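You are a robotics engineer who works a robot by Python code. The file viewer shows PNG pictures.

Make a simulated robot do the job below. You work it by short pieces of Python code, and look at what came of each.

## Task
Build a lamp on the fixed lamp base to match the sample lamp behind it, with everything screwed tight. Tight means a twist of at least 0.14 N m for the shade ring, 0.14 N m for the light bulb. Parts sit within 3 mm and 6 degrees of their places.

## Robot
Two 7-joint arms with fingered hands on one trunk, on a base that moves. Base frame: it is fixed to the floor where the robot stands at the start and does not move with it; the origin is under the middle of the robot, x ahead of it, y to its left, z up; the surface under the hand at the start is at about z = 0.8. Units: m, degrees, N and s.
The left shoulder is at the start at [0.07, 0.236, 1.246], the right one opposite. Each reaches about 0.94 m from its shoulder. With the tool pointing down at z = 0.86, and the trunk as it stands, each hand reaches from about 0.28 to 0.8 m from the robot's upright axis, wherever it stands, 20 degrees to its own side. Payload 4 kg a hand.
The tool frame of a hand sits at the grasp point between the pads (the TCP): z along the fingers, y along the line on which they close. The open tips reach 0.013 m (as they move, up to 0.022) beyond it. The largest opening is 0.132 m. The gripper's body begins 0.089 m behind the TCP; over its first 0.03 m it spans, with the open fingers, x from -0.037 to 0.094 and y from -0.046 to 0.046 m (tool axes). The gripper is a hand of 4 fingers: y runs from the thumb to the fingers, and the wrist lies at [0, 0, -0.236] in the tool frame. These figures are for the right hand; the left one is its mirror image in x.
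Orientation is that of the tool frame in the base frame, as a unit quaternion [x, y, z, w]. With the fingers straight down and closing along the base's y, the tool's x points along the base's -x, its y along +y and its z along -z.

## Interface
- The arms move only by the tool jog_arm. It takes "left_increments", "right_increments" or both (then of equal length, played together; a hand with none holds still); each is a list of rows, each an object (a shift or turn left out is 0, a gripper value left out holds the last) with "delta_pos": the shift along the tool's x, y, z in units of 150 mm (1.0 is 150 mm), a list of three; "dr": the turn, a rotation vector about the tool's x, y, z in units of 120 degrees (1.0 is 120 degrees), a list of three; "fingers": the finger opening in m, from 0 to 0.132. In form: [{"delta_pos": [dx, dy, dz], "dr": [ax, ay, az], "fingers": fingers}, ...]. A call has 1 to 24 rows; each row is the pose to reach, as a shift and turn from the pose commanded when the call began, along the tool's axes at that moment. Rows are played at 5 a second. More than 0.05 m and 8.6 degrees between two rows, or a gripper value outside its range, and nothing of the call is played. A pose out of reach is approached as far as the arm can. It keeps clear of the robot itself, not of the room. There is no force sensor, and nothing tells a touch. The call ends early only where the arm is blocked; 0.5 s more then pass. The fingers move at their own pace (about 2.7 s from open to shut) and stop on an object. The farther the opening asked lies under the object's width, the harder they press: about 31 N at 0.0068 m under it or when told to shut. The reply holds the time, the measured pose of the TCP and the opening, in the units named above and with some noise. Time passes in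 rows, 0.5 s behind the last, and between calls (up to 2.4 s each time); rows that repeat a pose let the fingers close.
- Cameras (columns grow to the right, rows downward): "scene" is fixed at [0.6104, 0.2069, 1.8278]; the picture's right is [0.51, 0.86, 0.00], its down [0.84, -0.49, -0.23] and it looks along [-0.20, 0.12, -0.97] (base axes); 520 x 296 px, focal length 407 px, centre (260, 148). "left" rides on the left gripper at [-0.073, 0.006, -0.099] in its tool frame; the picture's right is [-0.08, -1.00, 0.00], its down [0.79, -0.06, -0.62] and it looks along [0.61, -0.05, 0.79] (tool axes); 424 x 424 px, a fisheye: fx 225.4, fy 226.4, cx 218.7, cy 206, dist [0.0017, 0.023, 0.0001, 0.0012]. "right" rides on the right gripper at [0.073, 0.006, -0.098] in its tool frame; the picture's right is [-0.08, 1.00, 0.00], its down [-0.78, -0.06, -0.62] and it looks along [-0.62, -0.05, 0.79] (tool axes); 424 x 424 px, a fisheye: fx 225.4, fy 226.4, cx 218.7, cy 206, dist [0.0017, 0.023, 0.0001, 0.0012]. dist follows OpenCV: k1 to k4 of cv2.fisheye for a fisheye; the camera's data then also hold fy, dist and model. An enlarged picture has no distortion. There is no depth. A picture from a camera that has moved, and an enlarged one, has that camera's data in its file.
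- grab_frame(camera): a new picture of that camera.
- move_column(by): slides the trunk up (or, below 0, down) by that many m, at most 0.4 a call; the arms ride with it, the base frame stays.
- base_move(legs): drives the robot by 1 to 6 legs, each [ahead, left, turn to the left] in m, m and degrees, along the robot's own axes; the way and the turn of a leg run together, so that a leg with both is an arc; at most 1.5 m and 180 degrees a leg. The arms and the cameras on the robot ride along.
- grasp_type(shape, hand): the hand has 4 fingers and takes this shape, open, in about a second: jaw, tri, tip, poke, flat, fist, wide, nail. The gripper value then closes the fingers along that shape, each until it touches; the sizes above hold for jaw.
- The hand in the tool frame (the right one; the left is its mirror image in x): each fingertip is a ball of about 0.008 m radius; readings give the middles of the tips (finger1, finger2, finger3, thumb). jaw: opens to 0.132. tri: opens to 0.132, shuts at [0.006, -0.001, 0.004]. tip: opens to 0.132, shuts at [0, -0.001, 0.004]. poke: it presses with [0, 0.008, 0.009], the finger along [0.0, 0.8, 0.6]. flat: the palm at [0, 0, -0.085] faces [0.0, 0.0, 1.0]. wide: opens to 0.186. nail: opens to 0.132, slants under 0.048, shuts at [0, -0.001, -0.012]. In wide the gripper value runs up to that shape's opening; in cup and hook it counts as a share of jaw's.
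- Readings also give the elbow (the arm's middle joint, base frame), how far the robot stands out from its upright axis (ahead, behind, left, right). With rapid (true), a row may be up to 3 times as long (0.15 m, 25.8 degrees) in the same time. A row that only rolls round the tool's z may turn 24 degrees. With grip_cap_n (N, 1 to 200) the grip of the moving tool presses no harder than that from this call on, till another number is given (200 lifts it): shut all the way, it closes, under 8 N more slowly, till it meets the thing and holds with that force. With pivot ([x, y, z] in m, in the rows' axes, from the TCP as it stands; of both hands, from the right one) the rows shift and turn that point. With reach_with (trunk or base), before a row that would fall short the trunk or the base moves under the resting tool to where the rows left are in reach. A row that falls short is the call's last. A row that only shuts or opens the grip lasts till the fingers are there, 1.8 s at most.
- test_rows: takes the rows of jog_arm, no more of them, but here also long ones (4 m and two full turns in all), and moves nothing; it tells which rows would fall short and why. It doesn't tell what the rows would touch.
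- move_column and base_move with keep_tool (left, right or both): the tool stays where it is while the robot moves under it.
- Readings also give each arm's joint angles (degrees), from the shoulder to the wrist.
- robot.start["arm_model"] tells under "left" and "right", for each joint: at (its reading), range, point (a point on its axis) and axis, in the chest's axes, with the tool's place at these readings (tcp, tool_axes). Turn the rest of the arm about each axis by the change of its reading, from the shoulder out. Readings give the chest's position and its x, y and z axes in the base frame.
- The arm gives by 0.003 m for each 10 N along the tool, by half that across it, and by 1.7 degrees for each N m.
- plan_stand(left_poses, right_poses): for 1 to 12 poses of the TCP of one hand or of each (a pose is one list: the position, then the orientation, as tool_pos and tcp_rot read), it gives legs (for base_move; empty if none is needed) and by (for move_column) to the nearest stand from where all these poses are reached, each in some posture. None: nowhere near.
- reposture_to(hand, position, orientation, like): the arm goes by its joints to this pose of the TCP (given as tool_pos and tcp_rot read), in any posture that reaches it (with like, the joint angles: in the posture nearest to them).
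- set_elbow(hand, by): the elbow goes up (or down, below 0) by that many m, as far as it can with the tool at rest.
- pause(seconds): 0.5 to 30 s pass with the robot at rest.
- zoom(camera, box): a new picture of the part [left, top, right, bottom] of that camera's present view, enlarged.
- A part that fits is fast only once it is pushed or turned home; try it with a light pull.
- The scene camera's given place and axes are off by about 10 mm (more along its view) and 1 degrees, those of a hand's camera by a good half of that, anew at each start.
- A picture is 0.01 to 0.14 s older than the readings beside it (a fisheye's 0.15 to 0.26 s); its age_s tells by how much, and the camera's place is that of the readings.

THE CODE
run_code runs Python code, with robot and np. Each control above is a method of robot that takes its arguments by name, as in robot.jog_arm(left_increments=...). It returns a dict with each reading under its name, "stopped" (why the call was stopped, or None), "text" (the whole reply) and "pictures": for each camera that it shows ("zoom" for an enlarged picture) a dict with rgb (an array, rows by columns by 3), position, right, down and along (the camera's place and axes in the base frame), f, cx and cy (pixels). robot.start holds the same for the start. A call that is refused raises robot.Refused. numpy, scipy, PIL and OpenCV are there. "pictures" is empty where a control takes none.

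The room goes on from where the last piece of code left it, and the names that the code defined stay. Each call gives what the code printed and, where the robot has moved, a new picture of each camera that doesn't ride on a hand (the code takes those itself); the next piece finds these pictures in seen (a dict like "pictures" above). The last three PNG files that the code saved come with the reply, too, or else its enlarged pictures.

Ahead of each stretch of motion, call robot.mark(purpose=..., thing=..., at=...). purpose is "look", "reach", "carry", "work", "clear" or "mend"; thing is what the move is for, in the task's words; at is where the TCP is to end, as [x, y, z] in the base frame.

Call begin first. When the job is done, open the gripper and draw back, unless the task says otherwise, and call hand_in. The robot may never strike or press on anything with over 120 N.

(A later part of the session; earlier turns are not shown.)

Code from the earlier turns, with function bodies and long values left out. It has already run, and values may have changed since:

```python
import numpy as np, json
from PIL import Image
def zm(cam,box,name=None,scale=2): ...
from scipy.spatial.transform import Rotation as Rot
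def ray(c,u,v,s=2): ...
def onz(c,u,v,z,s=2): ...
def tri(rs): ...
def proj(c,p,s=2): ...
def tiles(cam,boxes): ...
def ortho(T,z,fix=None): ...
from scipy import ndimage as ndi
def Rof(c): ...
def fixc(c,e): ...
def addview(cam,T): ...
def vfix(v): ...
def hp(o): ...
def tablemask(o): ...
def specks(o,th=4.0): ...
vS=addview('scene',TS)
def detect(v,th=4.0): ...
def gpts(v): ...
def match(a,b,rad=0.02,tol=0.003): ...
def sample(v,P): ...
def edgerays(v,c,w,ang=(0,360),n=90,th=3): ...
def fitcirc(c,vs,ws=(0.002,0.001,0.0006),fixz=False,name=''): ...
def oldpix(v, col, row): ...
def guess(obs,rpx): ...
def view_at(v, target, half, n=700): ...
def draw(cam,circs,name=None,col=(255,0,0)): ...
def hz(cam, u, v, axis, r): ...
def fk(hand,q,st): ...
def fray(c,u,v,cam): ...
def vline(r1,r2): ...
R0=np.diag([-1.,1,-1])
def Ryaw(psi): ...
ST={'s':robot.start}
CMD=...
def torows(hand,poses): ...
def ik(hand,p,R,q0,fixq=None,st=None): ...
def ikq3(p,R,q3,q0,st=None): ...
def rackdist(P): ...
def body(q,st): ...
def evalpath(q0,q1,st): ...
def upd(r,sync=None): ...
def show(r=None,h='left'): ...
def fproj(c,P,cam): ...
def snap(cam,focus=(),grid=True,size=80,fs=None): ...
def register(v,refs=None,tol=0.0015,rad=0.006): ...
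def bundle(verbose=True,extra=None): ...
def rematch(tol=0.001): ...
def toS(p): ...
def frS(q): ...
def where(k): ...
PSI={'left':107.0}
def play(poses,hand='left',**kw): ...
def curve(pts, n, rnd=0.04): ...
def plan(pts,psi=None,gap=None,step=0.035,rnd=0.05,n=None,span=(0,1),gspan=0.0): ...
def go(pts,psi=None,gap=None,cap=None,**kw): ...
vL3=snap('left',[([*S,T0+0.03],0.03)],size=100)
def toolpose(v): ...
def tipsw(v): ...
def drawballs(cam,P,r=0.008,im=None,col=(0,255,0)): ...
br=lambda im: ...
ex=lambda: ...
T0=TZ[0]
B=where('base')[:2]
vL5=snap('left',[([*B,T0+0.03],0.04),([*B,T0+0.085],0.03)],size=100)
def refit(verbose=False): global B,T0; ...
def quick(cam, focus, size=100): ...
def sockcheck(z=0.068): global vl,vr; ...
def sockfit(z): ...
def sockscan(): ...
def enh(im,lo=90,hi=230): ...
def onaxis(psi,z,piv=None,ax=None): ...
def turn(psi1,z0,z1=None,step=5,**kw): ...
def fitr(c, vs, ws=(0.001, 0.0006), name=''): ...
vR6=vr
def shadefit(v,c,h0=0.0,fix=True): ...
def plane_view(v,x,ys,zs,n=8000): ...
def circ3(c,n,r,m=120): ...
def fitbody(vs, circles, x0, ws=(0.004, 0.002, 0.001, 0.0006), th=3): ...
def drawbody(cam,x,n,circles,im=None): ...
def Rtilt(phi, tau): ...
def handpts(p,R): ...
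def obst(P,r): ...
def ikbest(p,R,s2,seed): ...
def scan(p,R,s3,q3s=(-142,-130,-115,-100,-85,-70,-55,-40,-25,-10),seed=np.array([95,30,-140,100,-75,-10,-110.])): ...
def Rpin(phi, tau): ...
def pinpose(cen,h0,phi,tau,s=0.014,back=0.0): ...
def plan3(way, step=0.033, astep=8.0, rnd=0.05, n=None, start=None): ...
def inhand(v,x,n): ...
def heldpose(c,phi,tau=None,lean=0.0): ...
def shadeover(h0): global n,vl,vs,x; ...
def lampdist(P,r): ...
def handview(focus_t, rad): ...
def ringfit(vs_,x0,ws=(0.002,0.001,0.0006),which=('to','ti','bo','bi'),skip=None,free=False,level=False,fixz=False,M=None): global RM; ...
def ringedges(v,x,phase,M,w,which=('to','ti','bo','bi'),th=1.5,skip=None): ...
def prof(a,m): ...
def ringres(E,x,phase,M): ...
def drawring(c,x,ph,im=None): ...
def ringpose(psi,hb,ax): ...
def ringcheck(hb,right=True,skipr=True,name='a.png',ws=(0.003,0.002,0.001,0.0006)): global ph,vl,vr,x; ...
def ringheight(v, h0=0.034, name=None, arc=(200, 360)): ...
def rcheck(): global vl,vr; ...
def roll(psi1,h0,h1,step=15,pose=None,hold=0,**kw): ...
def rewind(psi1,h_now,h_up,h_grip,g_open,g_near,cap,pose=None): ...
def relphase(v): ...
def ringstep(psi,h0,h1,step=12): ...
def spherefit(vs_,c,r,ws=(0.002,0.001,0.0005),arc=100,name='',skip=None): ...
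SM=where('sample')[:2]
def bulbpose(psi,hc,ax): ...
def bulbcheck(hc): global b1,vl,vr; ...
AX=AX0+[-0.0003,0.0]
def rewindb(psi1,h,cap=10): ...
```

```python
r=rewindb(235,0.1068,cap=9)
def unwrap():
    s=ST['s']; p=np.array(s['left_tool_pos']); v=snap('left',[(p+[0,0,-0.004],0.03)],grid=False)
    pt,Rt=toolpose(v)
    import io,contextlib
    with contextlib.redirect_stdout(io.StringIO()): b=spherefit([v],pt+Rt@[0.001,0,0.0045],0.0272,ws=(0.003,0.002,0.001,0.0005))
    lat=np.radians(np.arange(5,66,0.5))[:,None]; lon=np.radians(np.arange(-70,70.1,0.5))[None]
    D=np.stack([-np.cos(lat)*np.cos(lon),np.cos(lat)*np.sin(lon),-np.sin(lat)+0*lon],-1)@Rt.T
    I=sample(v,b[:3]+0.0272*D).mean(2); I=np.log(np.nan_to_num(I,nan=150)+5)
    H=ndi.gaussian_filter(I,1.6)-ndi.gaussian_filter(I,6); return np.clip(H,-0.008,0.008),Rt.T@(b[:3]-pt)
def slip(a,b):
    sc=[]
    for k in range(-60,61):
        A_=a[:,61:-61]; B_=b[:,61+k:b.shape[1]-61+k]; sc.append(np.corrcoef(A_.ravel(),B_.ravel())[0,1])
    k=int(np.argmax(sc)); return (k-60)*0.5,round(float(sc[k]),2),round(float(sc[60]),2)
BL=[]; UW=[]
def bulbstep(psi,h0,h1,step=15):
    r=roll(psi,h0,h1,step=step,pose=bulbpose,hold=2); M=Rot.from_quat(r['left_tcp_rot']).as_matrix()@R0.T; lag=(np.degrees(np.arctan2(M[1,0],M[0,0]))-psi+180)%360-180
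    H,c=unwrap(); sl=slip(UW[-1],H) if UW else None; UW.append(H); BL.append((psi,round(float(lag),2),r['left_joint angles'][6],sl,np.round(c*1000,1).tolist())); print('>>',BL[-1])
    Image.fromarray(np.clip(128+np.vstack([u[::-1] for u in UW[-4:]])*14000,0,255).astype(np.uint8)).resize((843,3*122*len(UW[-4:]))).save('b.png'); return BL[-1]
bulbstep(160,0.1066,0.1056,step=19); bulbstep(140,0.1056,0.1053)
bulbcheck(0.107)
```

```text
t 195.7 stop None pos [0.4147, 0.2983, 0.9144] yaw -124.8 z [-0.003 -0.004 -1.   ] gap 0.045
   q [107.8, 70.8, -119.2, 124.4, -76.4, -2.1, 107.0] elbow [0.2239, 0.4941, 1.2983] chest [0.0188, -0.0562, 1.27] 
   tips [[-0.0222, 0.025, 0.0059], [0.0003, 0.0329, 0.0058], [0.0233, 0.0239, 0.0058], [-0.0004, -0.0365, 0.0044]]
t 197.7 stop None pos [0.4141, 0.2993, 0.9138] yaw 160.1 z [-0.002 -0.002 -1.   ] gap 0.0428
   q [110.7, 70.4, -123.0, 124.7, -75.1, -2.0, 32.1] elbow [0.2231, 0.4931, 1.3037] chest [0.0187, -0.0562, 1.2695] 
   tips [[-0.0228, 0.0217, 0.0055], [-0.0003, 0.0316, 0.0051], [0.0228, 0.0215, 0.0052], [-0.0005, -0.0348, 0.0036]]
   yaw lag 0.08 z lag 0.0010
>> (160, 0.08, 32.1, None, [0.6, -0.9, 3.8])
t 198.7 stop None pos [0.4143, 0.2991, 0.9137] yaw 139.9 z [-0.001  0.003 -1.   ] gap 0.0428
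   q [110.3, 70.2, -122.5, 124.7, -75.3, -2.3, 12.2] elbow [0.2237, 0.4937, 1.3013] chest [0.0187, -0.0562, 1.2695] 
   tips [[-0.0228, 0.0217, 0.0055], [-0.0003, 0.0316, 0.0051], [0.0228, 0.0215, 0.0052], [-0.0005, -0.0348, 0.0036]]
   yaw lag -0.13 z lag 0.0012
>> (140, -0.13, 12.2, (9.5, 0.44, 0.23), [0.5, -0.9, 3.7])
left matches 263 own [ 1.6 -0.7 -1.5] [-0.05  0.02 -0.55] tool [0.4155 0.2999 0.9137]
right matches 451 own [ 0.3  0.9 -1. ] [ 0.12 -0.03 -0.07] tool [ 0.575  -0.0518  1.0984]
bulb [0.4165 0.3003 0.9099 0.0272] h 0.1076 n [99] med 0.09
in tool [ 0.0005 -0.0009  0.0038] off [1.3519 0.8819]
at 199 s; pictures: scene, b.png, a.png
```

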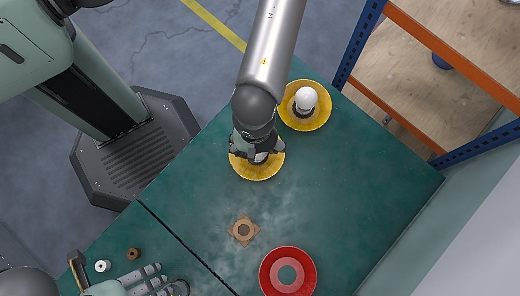

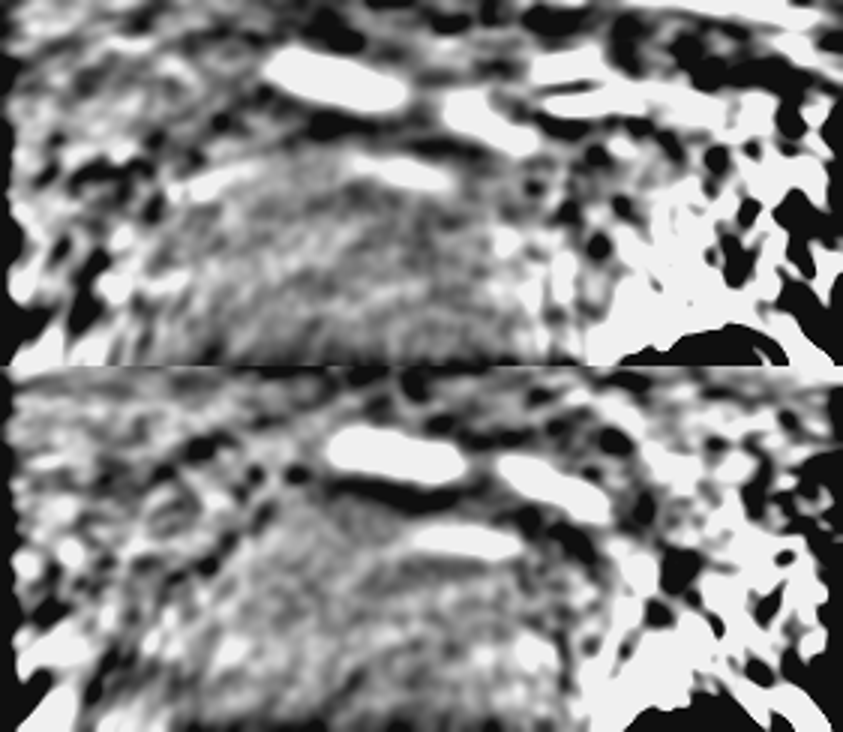

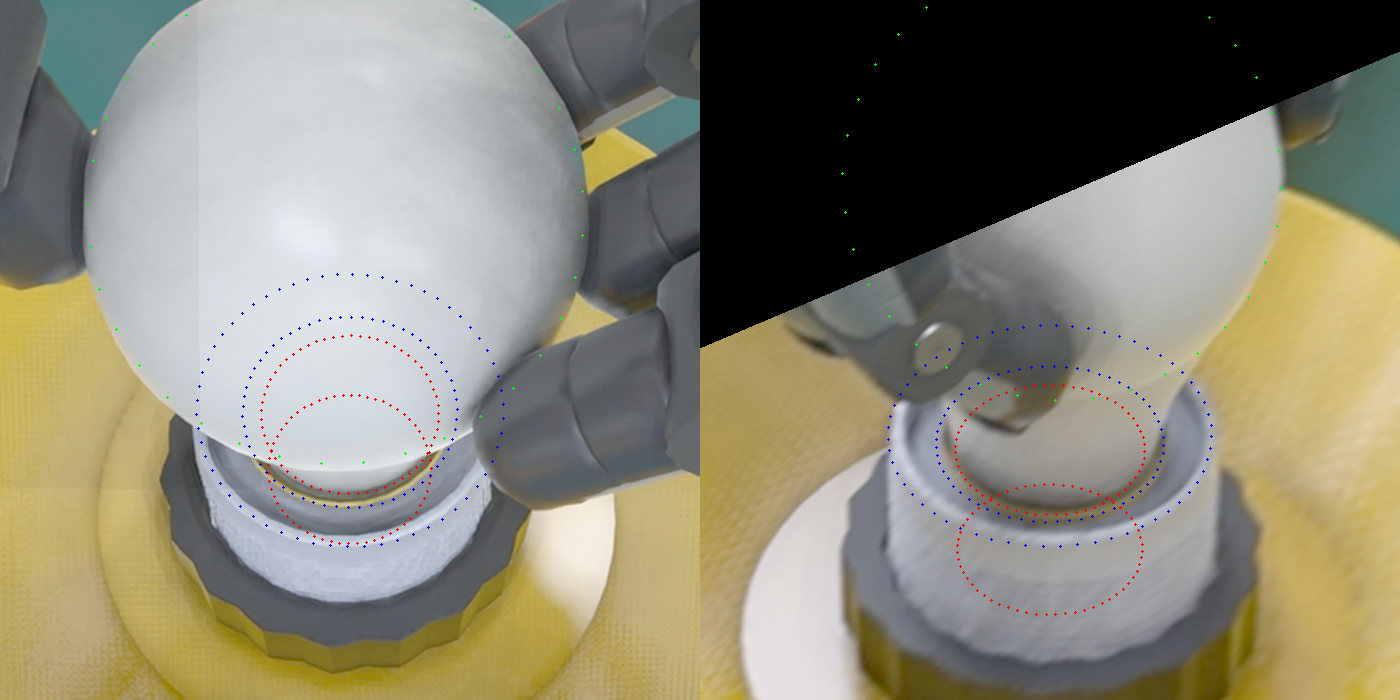

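```python
def bstep(psi,h0,h1):
    r=roll(psi,h0,h1,step=15,pose=bulbpose,hold=2); M=Rot.from_quat(r['left_tcp_rot']).as_matrix()@R0.T; lag=(np.degrees(np.arctan2(M[1,0],M[0,0]))-psi+180)%360-180
    BL.append((psi,round(float(lag),2),r['left_joint angles'][6])); return lag
hc=0.1053
for psi in (122,107,92,77):
    lag=bstep(psi,hc,hc-0.00015); hc-=0.00015
    if lag>0.4: break
print([b[:3] for b in BL]); bulbcheck(0.107)
```

```text
t 199.8 stop None pos [0.4144, 0.2991, 0.9135] yaw 121.8 z [-0.006  0.001 -1.   ] gap 0.0428
   q [112.6, 69.7, -125.1, 124.7, -74.5, -1.4, -5.7] elbow [0.2265, 0.4953, 1.3041] chest [0.0193, -0.0569, 1.2667] 
   tips [[-0.0228, 0.0217, 0.0055], [-0.0003, 0.0316, 0.0051], [0.0228, 0.0215, 0.0052], [-0.0005, -0.0348, 0.0036]]
   yaw lag -0.15 z lag 0.0012
t 200.9 stop None pos [0.414, 0.2998, 0.9133] yaw 106.8 z [-0.    -0.007 -1.   ] gap 0.0428
   q [112.4, 70.4, -124.7, 124.8, -74.5, -1.5, -21.2] elbow [0.2227, 0.4947, 1.3029] chest [0.0195, -0.0569, 1.2667] 
   tips [[-0.0228, 0.0217, 0.0055], [-0.0003, 0.0316, 0.0051], [0.0228, 0.0215, 0.0052], [-0.0005, -0.0348, 0.0036]]
   yaw lag -0.17 z lag 0.0011
t 202.1 stop None pos [0.4145, 0.2989, 0.9131] yaw 92.1 z [-0.001 -0.004 -1.   ] gap 0.0428
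   q [112.1, 70.2, -124.4, 124.6, -74.7, -1.5, -36.0] elbow [0.221, 0.4943, 1.3035] chest [0.0193, -0.057, 1.2667] 
   tips [[-0.0228, 0.0217, 0.0055], [-0.0003, 0.0316, 0.0051], [0.0228, 0.0215, 0.0052], [-0.0005, -0.0348, 0.0036]]
   yaw lag 0.11 z lag 0.0011
t 203.1 stop None pos [0.4144, 0.2985, 0.913] yaw 77.5 z [-0.004 -0.001 -1.   ] gap 0.0422
   q [114.5, 69.6, -126.9, 124.8, -74.1, -0.9, -50.1] elbow [0.2274, 0.4935, 1.3083] chest [0.0199, -0.0574, 1.2639] 
   tips [[-0.0228, 0.0217, 0.0055], [-0.0003, 0.0316, 0.0051], [0.0231, 0.0219, 0.0058], [-0.0005, -0.0348, 0.0036]]
   yaw lag 0.50 z lag 0.0011
[(160, 0.08, 32.1), (140, -0.13, 12.2), (122, -0.15, -5.7), (107, -0.17, -21.2), (92, 0.11, -36.0), (77, 0.5, -50.1)]
left matches 259 own [1.4 0.3 0.3] [ 0.1   0.15 -0.09] tool [0.4155 0.2989 0.9131]
right matches 471 own [ 0.1  1.  -1. ] [ 0.11 -0.01 -0.07] tool [ 0.575  -0.0518  1.0986]
bulb [0.4162 0.2982 0.9093 0.0272] h 0.1069 n [99] med 0.08
in tool [ 0.0005 -0.0008  0.0038] off [ 1.0315 -1.189 ]
at 203 s; pictures: scene, a.png
```

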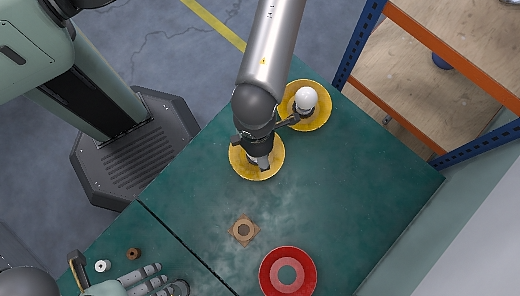

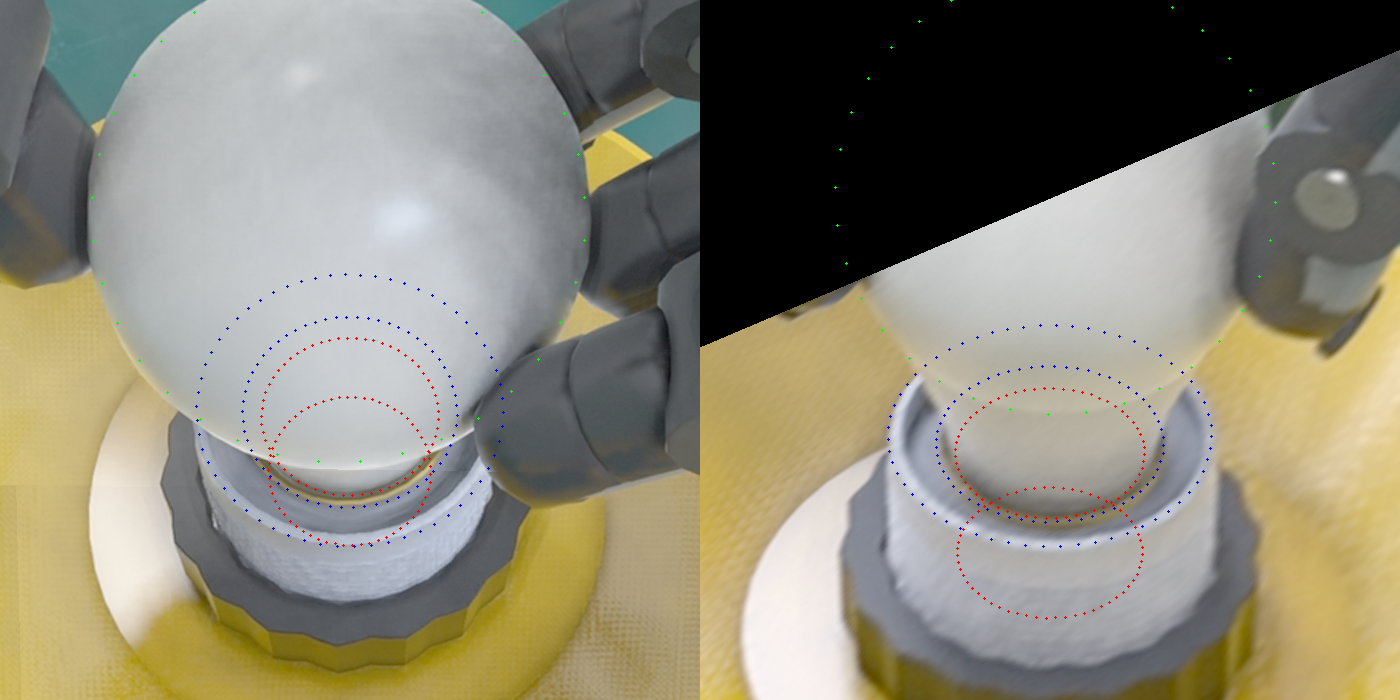

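```python
lag=bstep(69,hc,hc); print([b[:3] for b in BL]); bulbcheck(0.107)
```

```text
t 204.0 stop None pos [0.414, 0.2991, 0.9122] yaw 69.5 z [ 0.  0. -1.] gap 0.0422
   q [114.4, 69.6, -126.7, 124.9, -74.1, -1.1, -58.1] elbow [0.2274, 0.4935, 1.3083] chest [0.0196, -0.0573, 1.2639] 
   tips [[-0.0228, 0.0217, 0.0055], [-0.0003, 0.0316, 0.0051], [0.0231, 0.0219, 0.0058], [-0.0005, -0.0348, 0.0036]]
   yaw lag 0.48 z lag 0.0003
[(160, 0.08, 32.1), (140, -0.13, 12.2), (122, -0.15, -5.7), (107, -0.17, -21.2), (92, 0.11, -36.0), (77, 0.5, -50.1), (69, 0.48, -58.1)]
left matches 267 own [ 1.1  0.  -0.5] [ 0.09 -0.04 -0.33] tool [0.4159 0.2987 0.9131]
right matches 465 own [-0.1  1.1 -0.4] [ 0.15 -0.   -0.07] tool [ 0.5752 -0.052   1.0983]
bulb [0.4164 0.2981 0.9093 0.0272] h 0.1069 n [99] med 0.09
in tool [ 0.0005 -0.0007  0.0038] off [ 1.1922 -1.379 ]
at 204 s; pictures: scene, a.png
```

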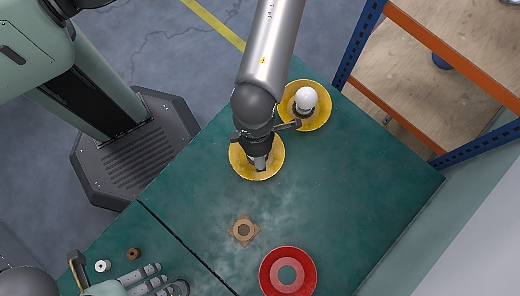

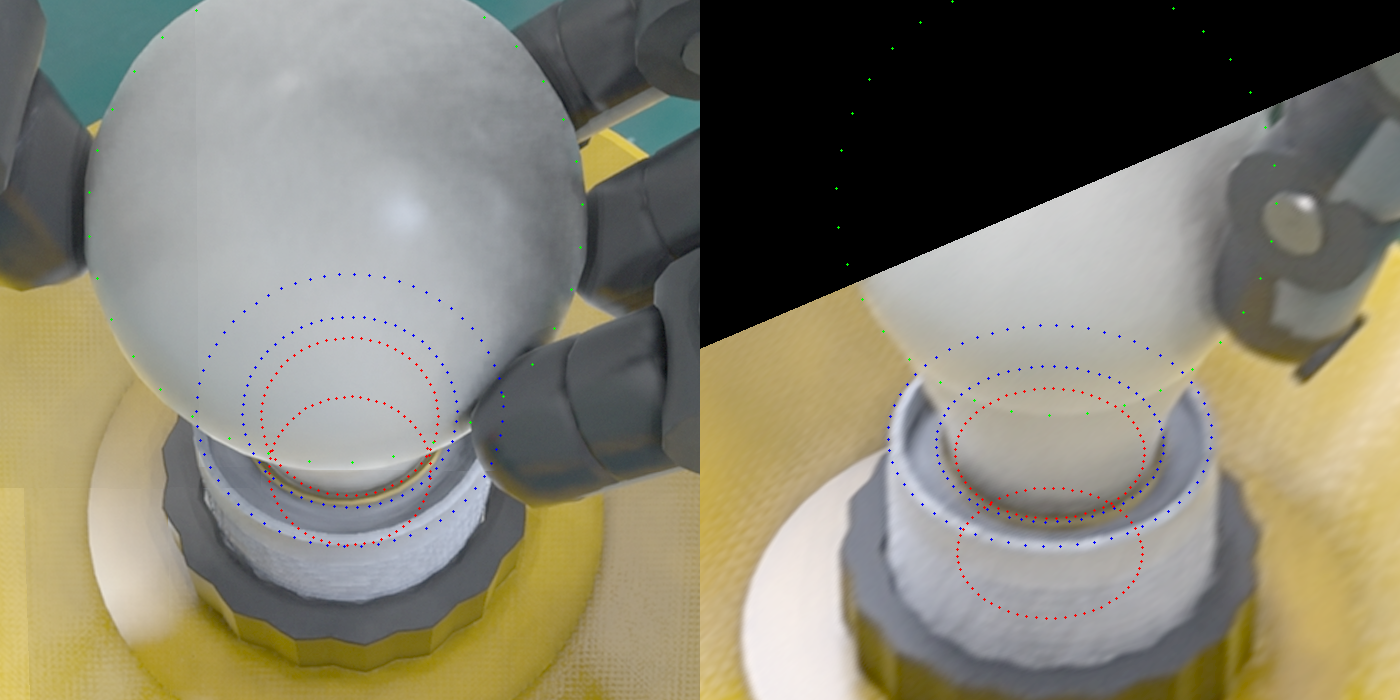

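```python
pe=np.array([0.56,0.41,1.01])
robot.mark(purpose='clear',thing='light bulb',at=[float(x) for x in pe])
p0,Rc=CMD['left'][0].copy(),CMD['left'][1]
poses=[(p0,Rc,0.085)]+plan3([(p0+[0,0,0.075],Rc),(pe,Rc)],step=0.035,rnd=0.035); poses+=[poses[-1]]*2
t=robot.test_rows(left_increments=torows('left',poses))['text']; print(t)
if t.startswith('every'):
    r=play(poses); show(r)
    vs=dict(vS); vs['T']=[zm('scene',[204,120,310,182]),zm('scene',[236,138,280,163]),zm('scene',[260,75,347,135])]
    vl=quick('left',[([*B,T0+0.06],0.08),([*B,T0+0.107],0.035),([*B,T0+0.045],0.04),([*SM,T0+0.07],0.08)]); vr=quick('right',[([*B,T0+0.045],0.04),([*B,T0+0.06],0.08)])
    b=spherefit([vs,vl],[*B,T0+0.107],0.0272,name='bulb'); print('bulb off',(b[:2]-B)*1000)
    x,n=fitbody([vs,vl,vr],[(0.0292,0.0686)],[*B,T0+0.03,0,0],ws=(0.003,0.001,0.0006)); print('shade off',(x[:2]-B)*1000)
    hb,ph_,im=ringheight(vr)
    Image.fromarray(np.hstack([view_at(vl,[*B,T0+0.07],0.085)['rgb'],view_at(vl,[*SM,T0+0.07],0.085)['rgb']])).save('a.png')
    Image.fromarray(np.hstack([view_at(vs,[*B,T0+0.06],0.078)['rgb'],im])).save('b.png')
    zm('scene',[190,60,430,296],'c.png')
```

```text
every row is in reach
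left fingertips at the last pose, as now bent (base frame): [[0.548, 0.44, 1.005], [0.531, 0.421, 1.005], [0.532, 0.397, 1.004], [0.593, 0.398, 1.007]]
t 208.4 stop None pos [0.5592, 0.4102, 1.0115] yaw 69.1 z [-0.001  0.002 -1.   ] gap 0.0853
   q [122.1, 56.6, -129.4, 84.0, -80.0, 18.0, -87.9] elbow [0.2758, 0.4524, 1.3609] chest [0.0207, -0.0573, 1.2642] 
   tips [[-0.0229, 0.05, 0.0045], [0.0001, 0.0511, 0.004], [0.0226, 0.0502, 0.0054], [0.0, -0.0517, 0.004]]
left matches 491 own [0.4 0.4 0.9] [-0.02 -0.01  0.08] tool [0.5606 0.4096 1.0097]
right matches 467 own [ 0.   1.1 -0.4] [ 0.14 -0.01 -0.07] tool [ 0.5753 -0.052   1.0983]
bulb [0.4151 0.2993 0.9092 0.0271] h 0.1068 n [100, 61] med 0.10
bulb off [-0.0827 -0.0877]
origin [0.4155 0.298  0.8322] h 0.0298 tilt deg [-0.21  0.02] n [120, 74, 75] med 0.10
shade off [ 0.2964 -1.3816]
ring bottom 0.0316 phase 0.0 score 9.39
at 208 s; pictures: scene, a.png, b.png, c.png
```

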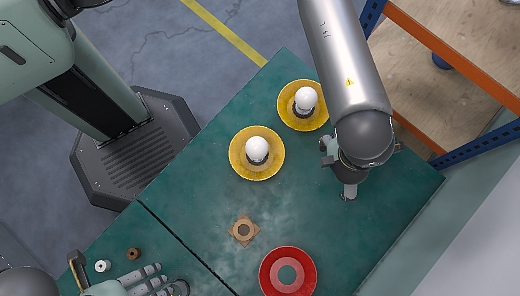

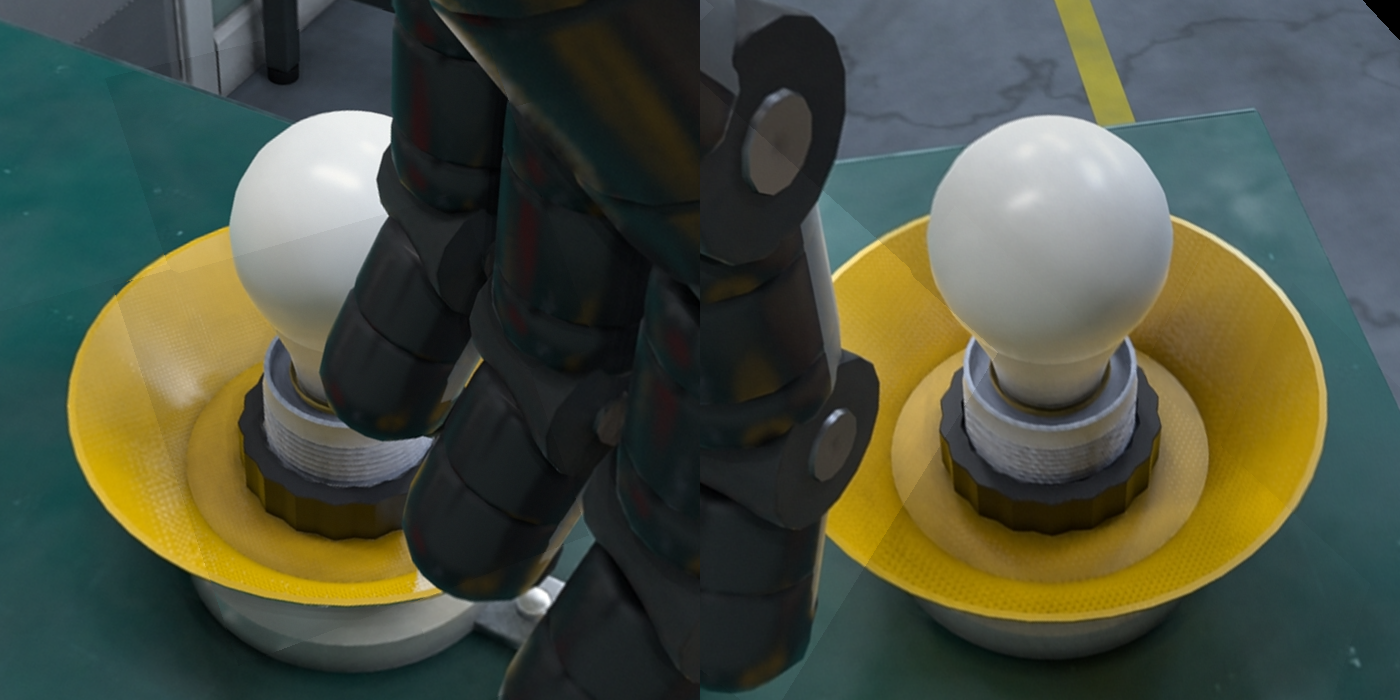

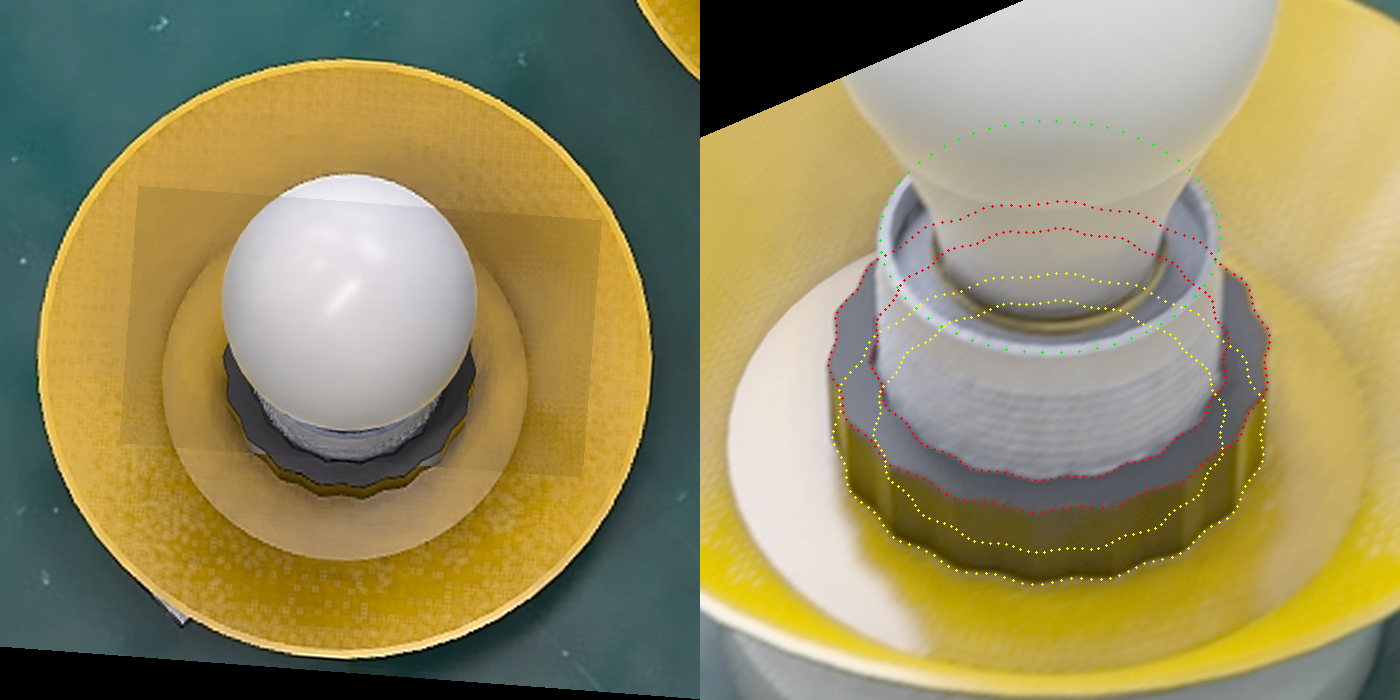

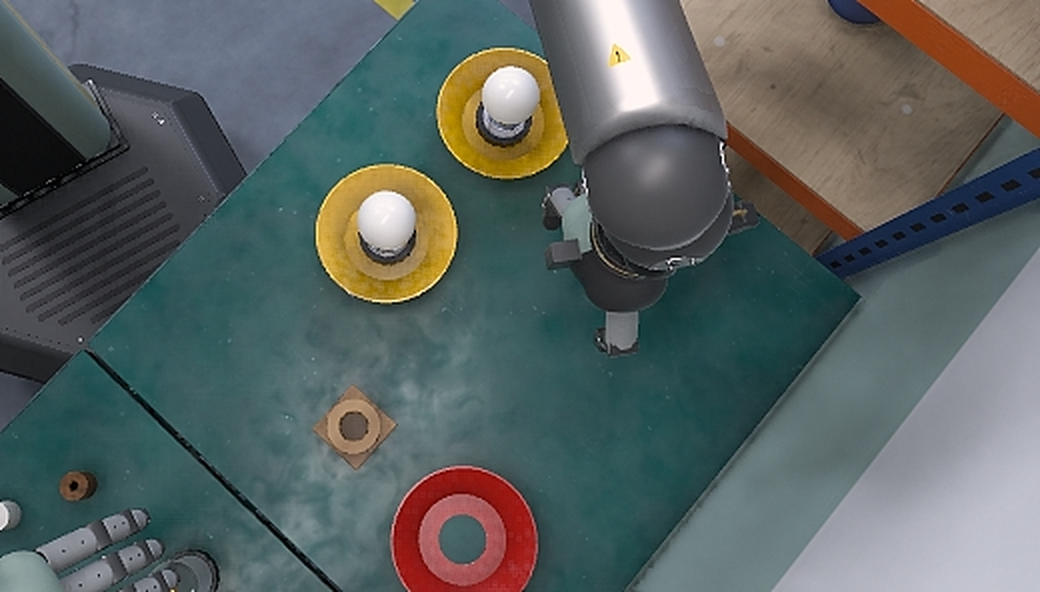

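```python
def harm(v,c,arc=(0,360),Ns=(16,18,20,24,28,32,36,40,48),w=0.0006,n=720):
    o,d=edgerays(v,c,w,arc,n=n,th=3); p=o+d*((c[2]-o[2])/d[:,2])[:,None]-np.array(c[:3]); a=np.arctan2(p[:,1],p[:,0]); e=np.hypot(p[:,0],p[:,1])
    X=np.c_[np.ones_like(a),np.cos(a),np.sin(a),np.cos(2*a),np.sin(2*a),np.cos(3*a),np.sin(3*a)]
    k=np.ones(len(a),bool)
    for _ in range(3):
        r=e-X@np.linalg.lstsq(X[k],e[k],rcond=None)[0]; k=abs(r)<0.00022
    out={}
    for N in Ns:
        z=(r[k]*np.exp(1j*N*a[k])).mean(); out[N]=(round(2000*abs(z),3),round(float(np.degrees(np.angle(z))/N%(360/N)),1))
    return int(k.sum()),out
S0=where('sock')[:2]
print('table, left',harm(vL3,[*S0,T0+0.0437,0.02125]))
print('held, left',harm(vL5,[0.4150,0.3001,T0+0.0879,0.02125],w=0.001))
print('seated, right',harm(vR6,[*B,T0+0.0655,0.02125]))
vr['T']+=[zm('right',list(np.r_[u-18,u+18].clip(0,424))) for u in fproj(vr['full'],np.array([[*B,T0+0.06]]),'right')]
print('now, right',harm(vr,[*B,T0+0.0655,0.02125],arc=(185,385)))
print('now, left',harm(vl,[*B,T0+0.0655,0.02125],arc=(-60,50)))
r=upd(robot.pause(seconds=5))
vr=quick('right',[([*B,T0+0.045],0.04),([*B,T0+0.06],0.08)]); hb,ph_,im=ringheight(vr)
vs=dict(vS); vs['T']=[zm('scene',[236,138,280,163])]
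print('ring now by scene',harm(vs,[*B,T0+0.0453,0.0281],arc=(-100,40),Ns=(18,),w=0.0009))
```

```text
table, left (685, {16: (np.float64(0.005), 11.4), 18: (np.float64(0.005), 19.4), 20: (np.float64(0.004), 3.6), 24: (np.float64(0.002), 4.1), 28: (np.float64(0.004), 10.3), 32: (np.float64(0.041), 6.7), 36: (np.float64(0.008), 7.7), 40: (np.float64(0.008), 8.2), 48: (np.float64(0.003), 7.1)})
held, left (573, {16: (np.float64(0.017), 10.4), 18: (np.float64(0.01), 17.1), 20: (np.float64(0.007), 9.9), 24: (np.float64(0.014), 12.1), 28: (np.float64(0.002), 8.6), 32: (np.float64(0.027), 7.6), 36: (np.float64(0.01), 2.4), 40: (np.float64(0.008), 7.0), 48: (np.float64(0.009), 2.4)})
seated, right (707, {16: (np.float64(0.007), 4.1), 18: (np.float64(0.005), 5.7), 20: (np.float64(0.014), 5.4), 24: (np.float64(0.005), 10.4), 28: (np.float64(0.006), 4.4), 32: (np.float64(0.033), 8.5), 36: (np.float64(0.005), 1.7), 40: (np.float64(0.004), 5.0), 48: (np.float64(0.003), 1.9)})
now, right (638, {16: (np.float64(0.033), 1.5), 18: (np.float64(0.022), 3.6), 20: (np.float64(0.015), 4.4), 24: (np.float64(0.01), 4.6), 28: (np.float64(0.006), 10.4), 32: (np.float64(0.031), 2.8), 36: (np.float64(0.011), 6.4), 40: (np.float64(0.004), 5.2), 48: (np.float64(0.009), 1.5)})
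now, left (656, {16: (np.float64(0.015), 12.3), 18: (np.float64(0.007), 5.8), 20: (np.float64(0.003), 0.2), 24: (np.float64(0.009), 7.9), 28: (np.float64(0.007), 12.3), 32: (np.float64(0.037), 4.6), 36: (np.float64(0.004), 7.3), 40: (np.float64(0.01), 3.0), 48: (np.float64(0.012), 5.6)})
right matches 484 own [ 0.1  0.9 -0.8] [ 0.13 -0.01 -0.07] tool [ 0.5752 -0.052   1.0984]
ring bottom 0.0317 phase 0.0 score 9.43
ring now by scene (263, {18: (np.float64(0.074), 0.5)})
at 213 s; pictures: scene, 1723_zoom.png, 1724_zoom.png, 1725_zoom.png
```

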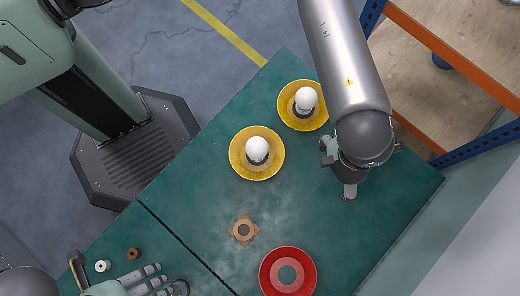

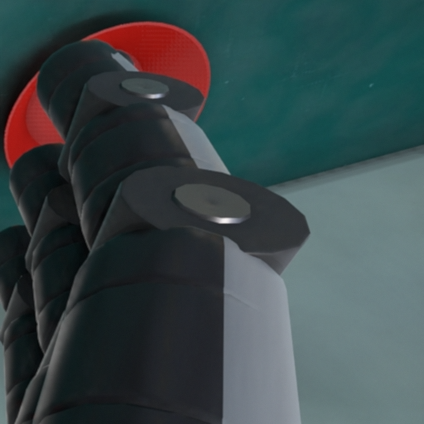

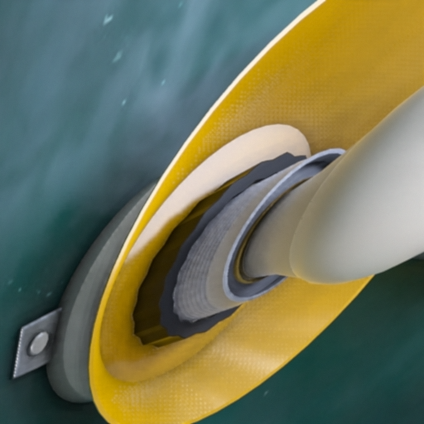

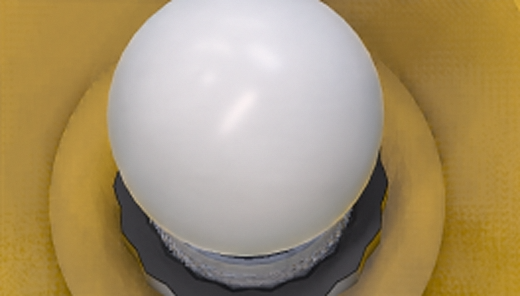

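```python
import os,glob
fs=sorted(os.listdir('.')); print(len(fs),fs[:5],fs[-12:])
z=[f for f in fs if f.endswith('_zoom.png')]
if z:
    im=Image.open(z[-1]); print(im.size,im.info)
```

```text
13 ['.link', '.mark', '.new', '.shown', 'a.png'] ['.mark', '.new', '.shown', 'a.png', 'b.png', 'c.png', 'l0.png', 'now.json', 'pics', 'printed.txt', 'r0.png', 'z0.png']
at 213 s; pictures: none, as the robot has not moved
```

```python
fs=sorted(glob.glob('pics/*.png')); print(len(fs),fs[:3],fs[-4:])
im=Image.open(fs[-2]); print(im.size,im.info)
```

```text
1614 ['pics/000_left.png', 'pics/000_right.png', 'pics/000_scene.png'] ['pics/996_zoom.png', 'pics/997_zoom.png', 'pics/998_zoom.png', 'pics/999_zoom.png']
(424, 424) {}
at 213 s; pictures: none, as the robot has not moved
```

```python
al=sorted(os.listdir('pics'),key=lambda f:int(f.split('_')[0]) if f.split('_')[0].isdigit() else -1); print(len(al),al[-12:])
im=Image.open('pics/'+[f for f in al if f.endswith('zoom.png')][-3]); im.load(); print(im.info,getattr(im,'text',None))
print([f for f in al if 'right' in f])
```

```text
3228 ['1721_zoom.png', '1721_zoom.json', '1722_zoom.png', '1722_zoom.json', '1723_zoom.png', '1723_zoom.json', '1724_zoom.json', '1724_zoom.png', '1725_zoom.png', '1725_zoom.json', '1726_scene.json', '1726_scene.png']
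{} {}
['000_right.png', '000_right.json', '004_right.png', '004_right.json', '093_right.json', '093_right.png', '160_right.png', '160_right.json', '167_right.json', '167_right.png', '209_right.png', '209_right.json', '246_right.json', '246_right.png', '283_right.json', '283_right.png', '319_right.png', '319_right.json', '362_right.json', '362_right.png', '405_right.json', '405_right.png', '504_right.png', '504_right.json', '643_right.json', '643_right.png', '869_right.json', '869_right.png', '1030_right.png', '1030_right.json', '1070_right.png', '1070_right.json', '1083_right.json', '1083_right.png', '1098_right.json', '1098_right.png', '1113_right.json', '1113_right.png', '1129_right.png', '1129_right.json', '1145_right.png', '1145_right.json', '1166_right.json', '1166_right.png', '1181_right.png', '1181_right.json', '1198_right.png', '1198_right.json', '1213_right.png', '1213_right.json', '1227_right.png', '1227_right.json', '1241_right.png', '1241_right.json', '1260_right.json', '1260_right.png', '1321_right.png', '1321_right.json', '1356_right.png', '1356_right.json', '1392_right.png', '1392_right.json', '1427_right.png', '1427_right.json', '1466_right.json', '1466_right.png', '1504_right.json', '1504_right.png', '1542_right.json', '1542_right.png', '1586_right.json', '1586_right.png', '1625_right.json', '1625_right.png', '1659_right.json', '1659_right.png', '1699_right.json', '1699_right.png', '1714_right.json', '1714_right.png']
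at 213 s; pictures: none, as the robot has not moved
```

```python
from PIL import Image
r = robot.grab_frame(camera="scene")
p = r["pictures"]["scene"]
Image.fromarray(np.asarray(p["rgb"]).astype(np.uint8)).resize((1040,592), Image.LANCZOS).save("final_scene.png")
def _proj(p, X):
    d = np.array(X)-np.array(p["position"])
    z = d@np.array(p["along"])
    return (p["cx"]+p["f"]*(d@np.array(p["right"]))/z, p["cy"]+p["f"]*(d@np.array(p["down"]))/z)
u,v = _proj(p,[0.4152,0.2994,0.87])
print(u,v)
box=[int(max(0,u-70)),int(max(0,v-60)),int(min(520,u+110)),int(min(296,v+90))]
z = robot.zoom(camera="scene", box=box)
Image.fromarray(np.asarray(z["pictures"]["zoom"]["rgb"]).astype(np.uint8)).save("final_zoom.png")
rr = robot.grab_frame(camera="right")
Image.fromarray(np.asarray(rr["pictures"]["right"]["rgb"]).astype(np.uint8)).resize((848,848), Image.LANCZOS).save("final_right.png")
print(r["text"])
```

```text
251.89866726364184 152.2405008406067
taken
at 213 s; pictures: final_scene.png, final_zoom.png, final_right.png
```

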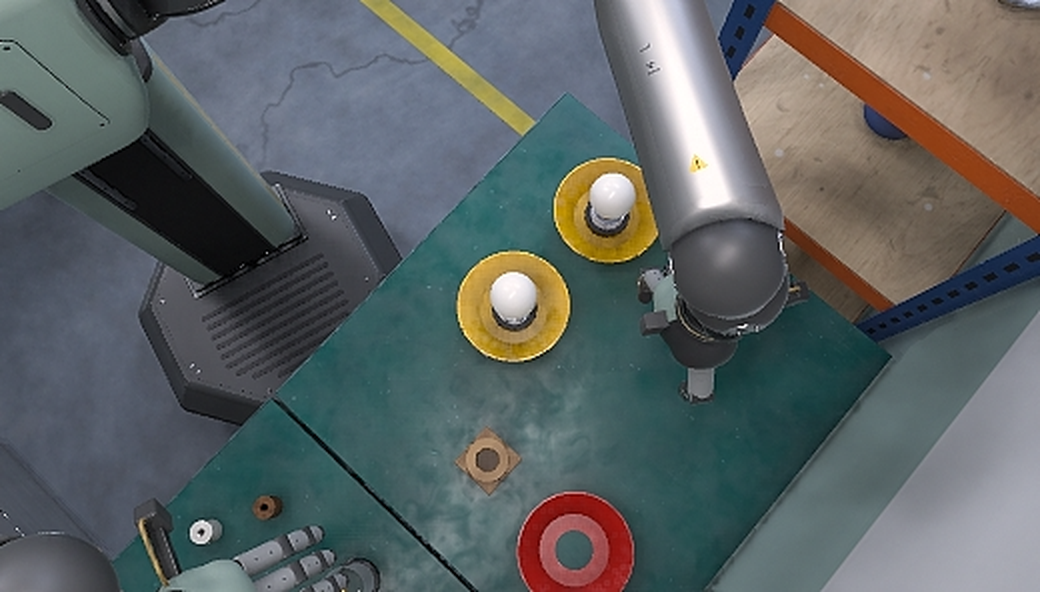

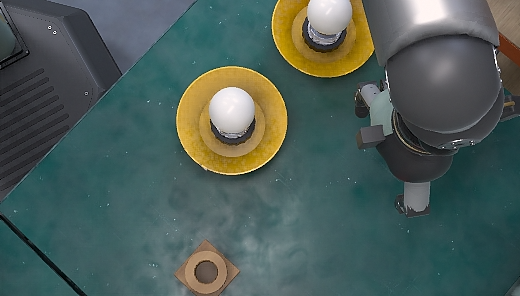

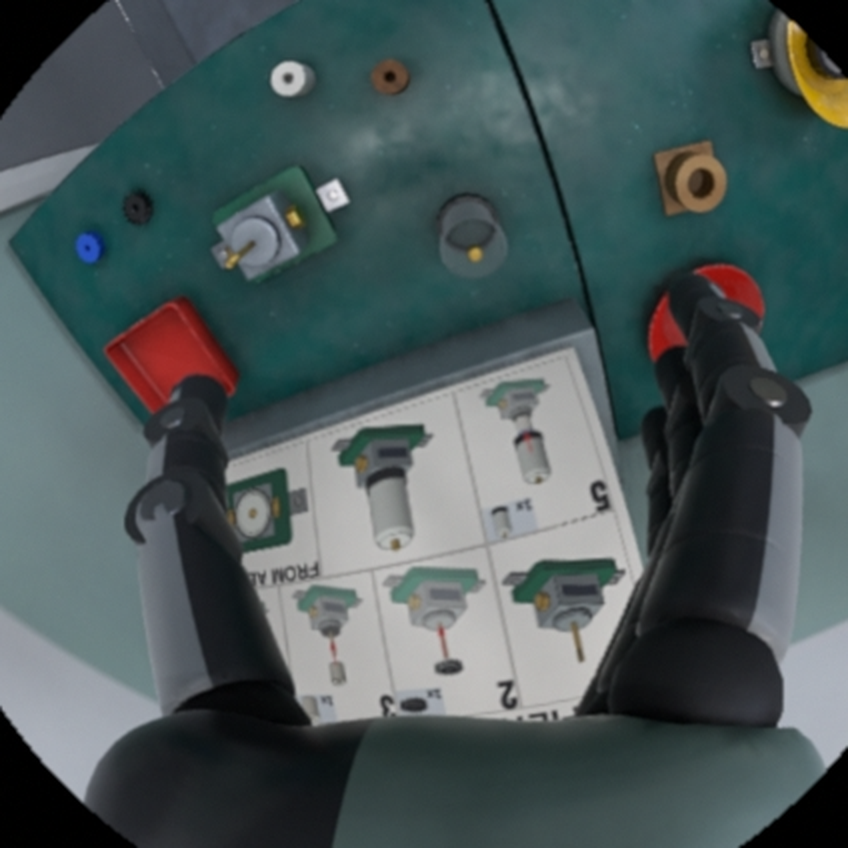

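Request:
hand_in()

```text
Handed in.
```

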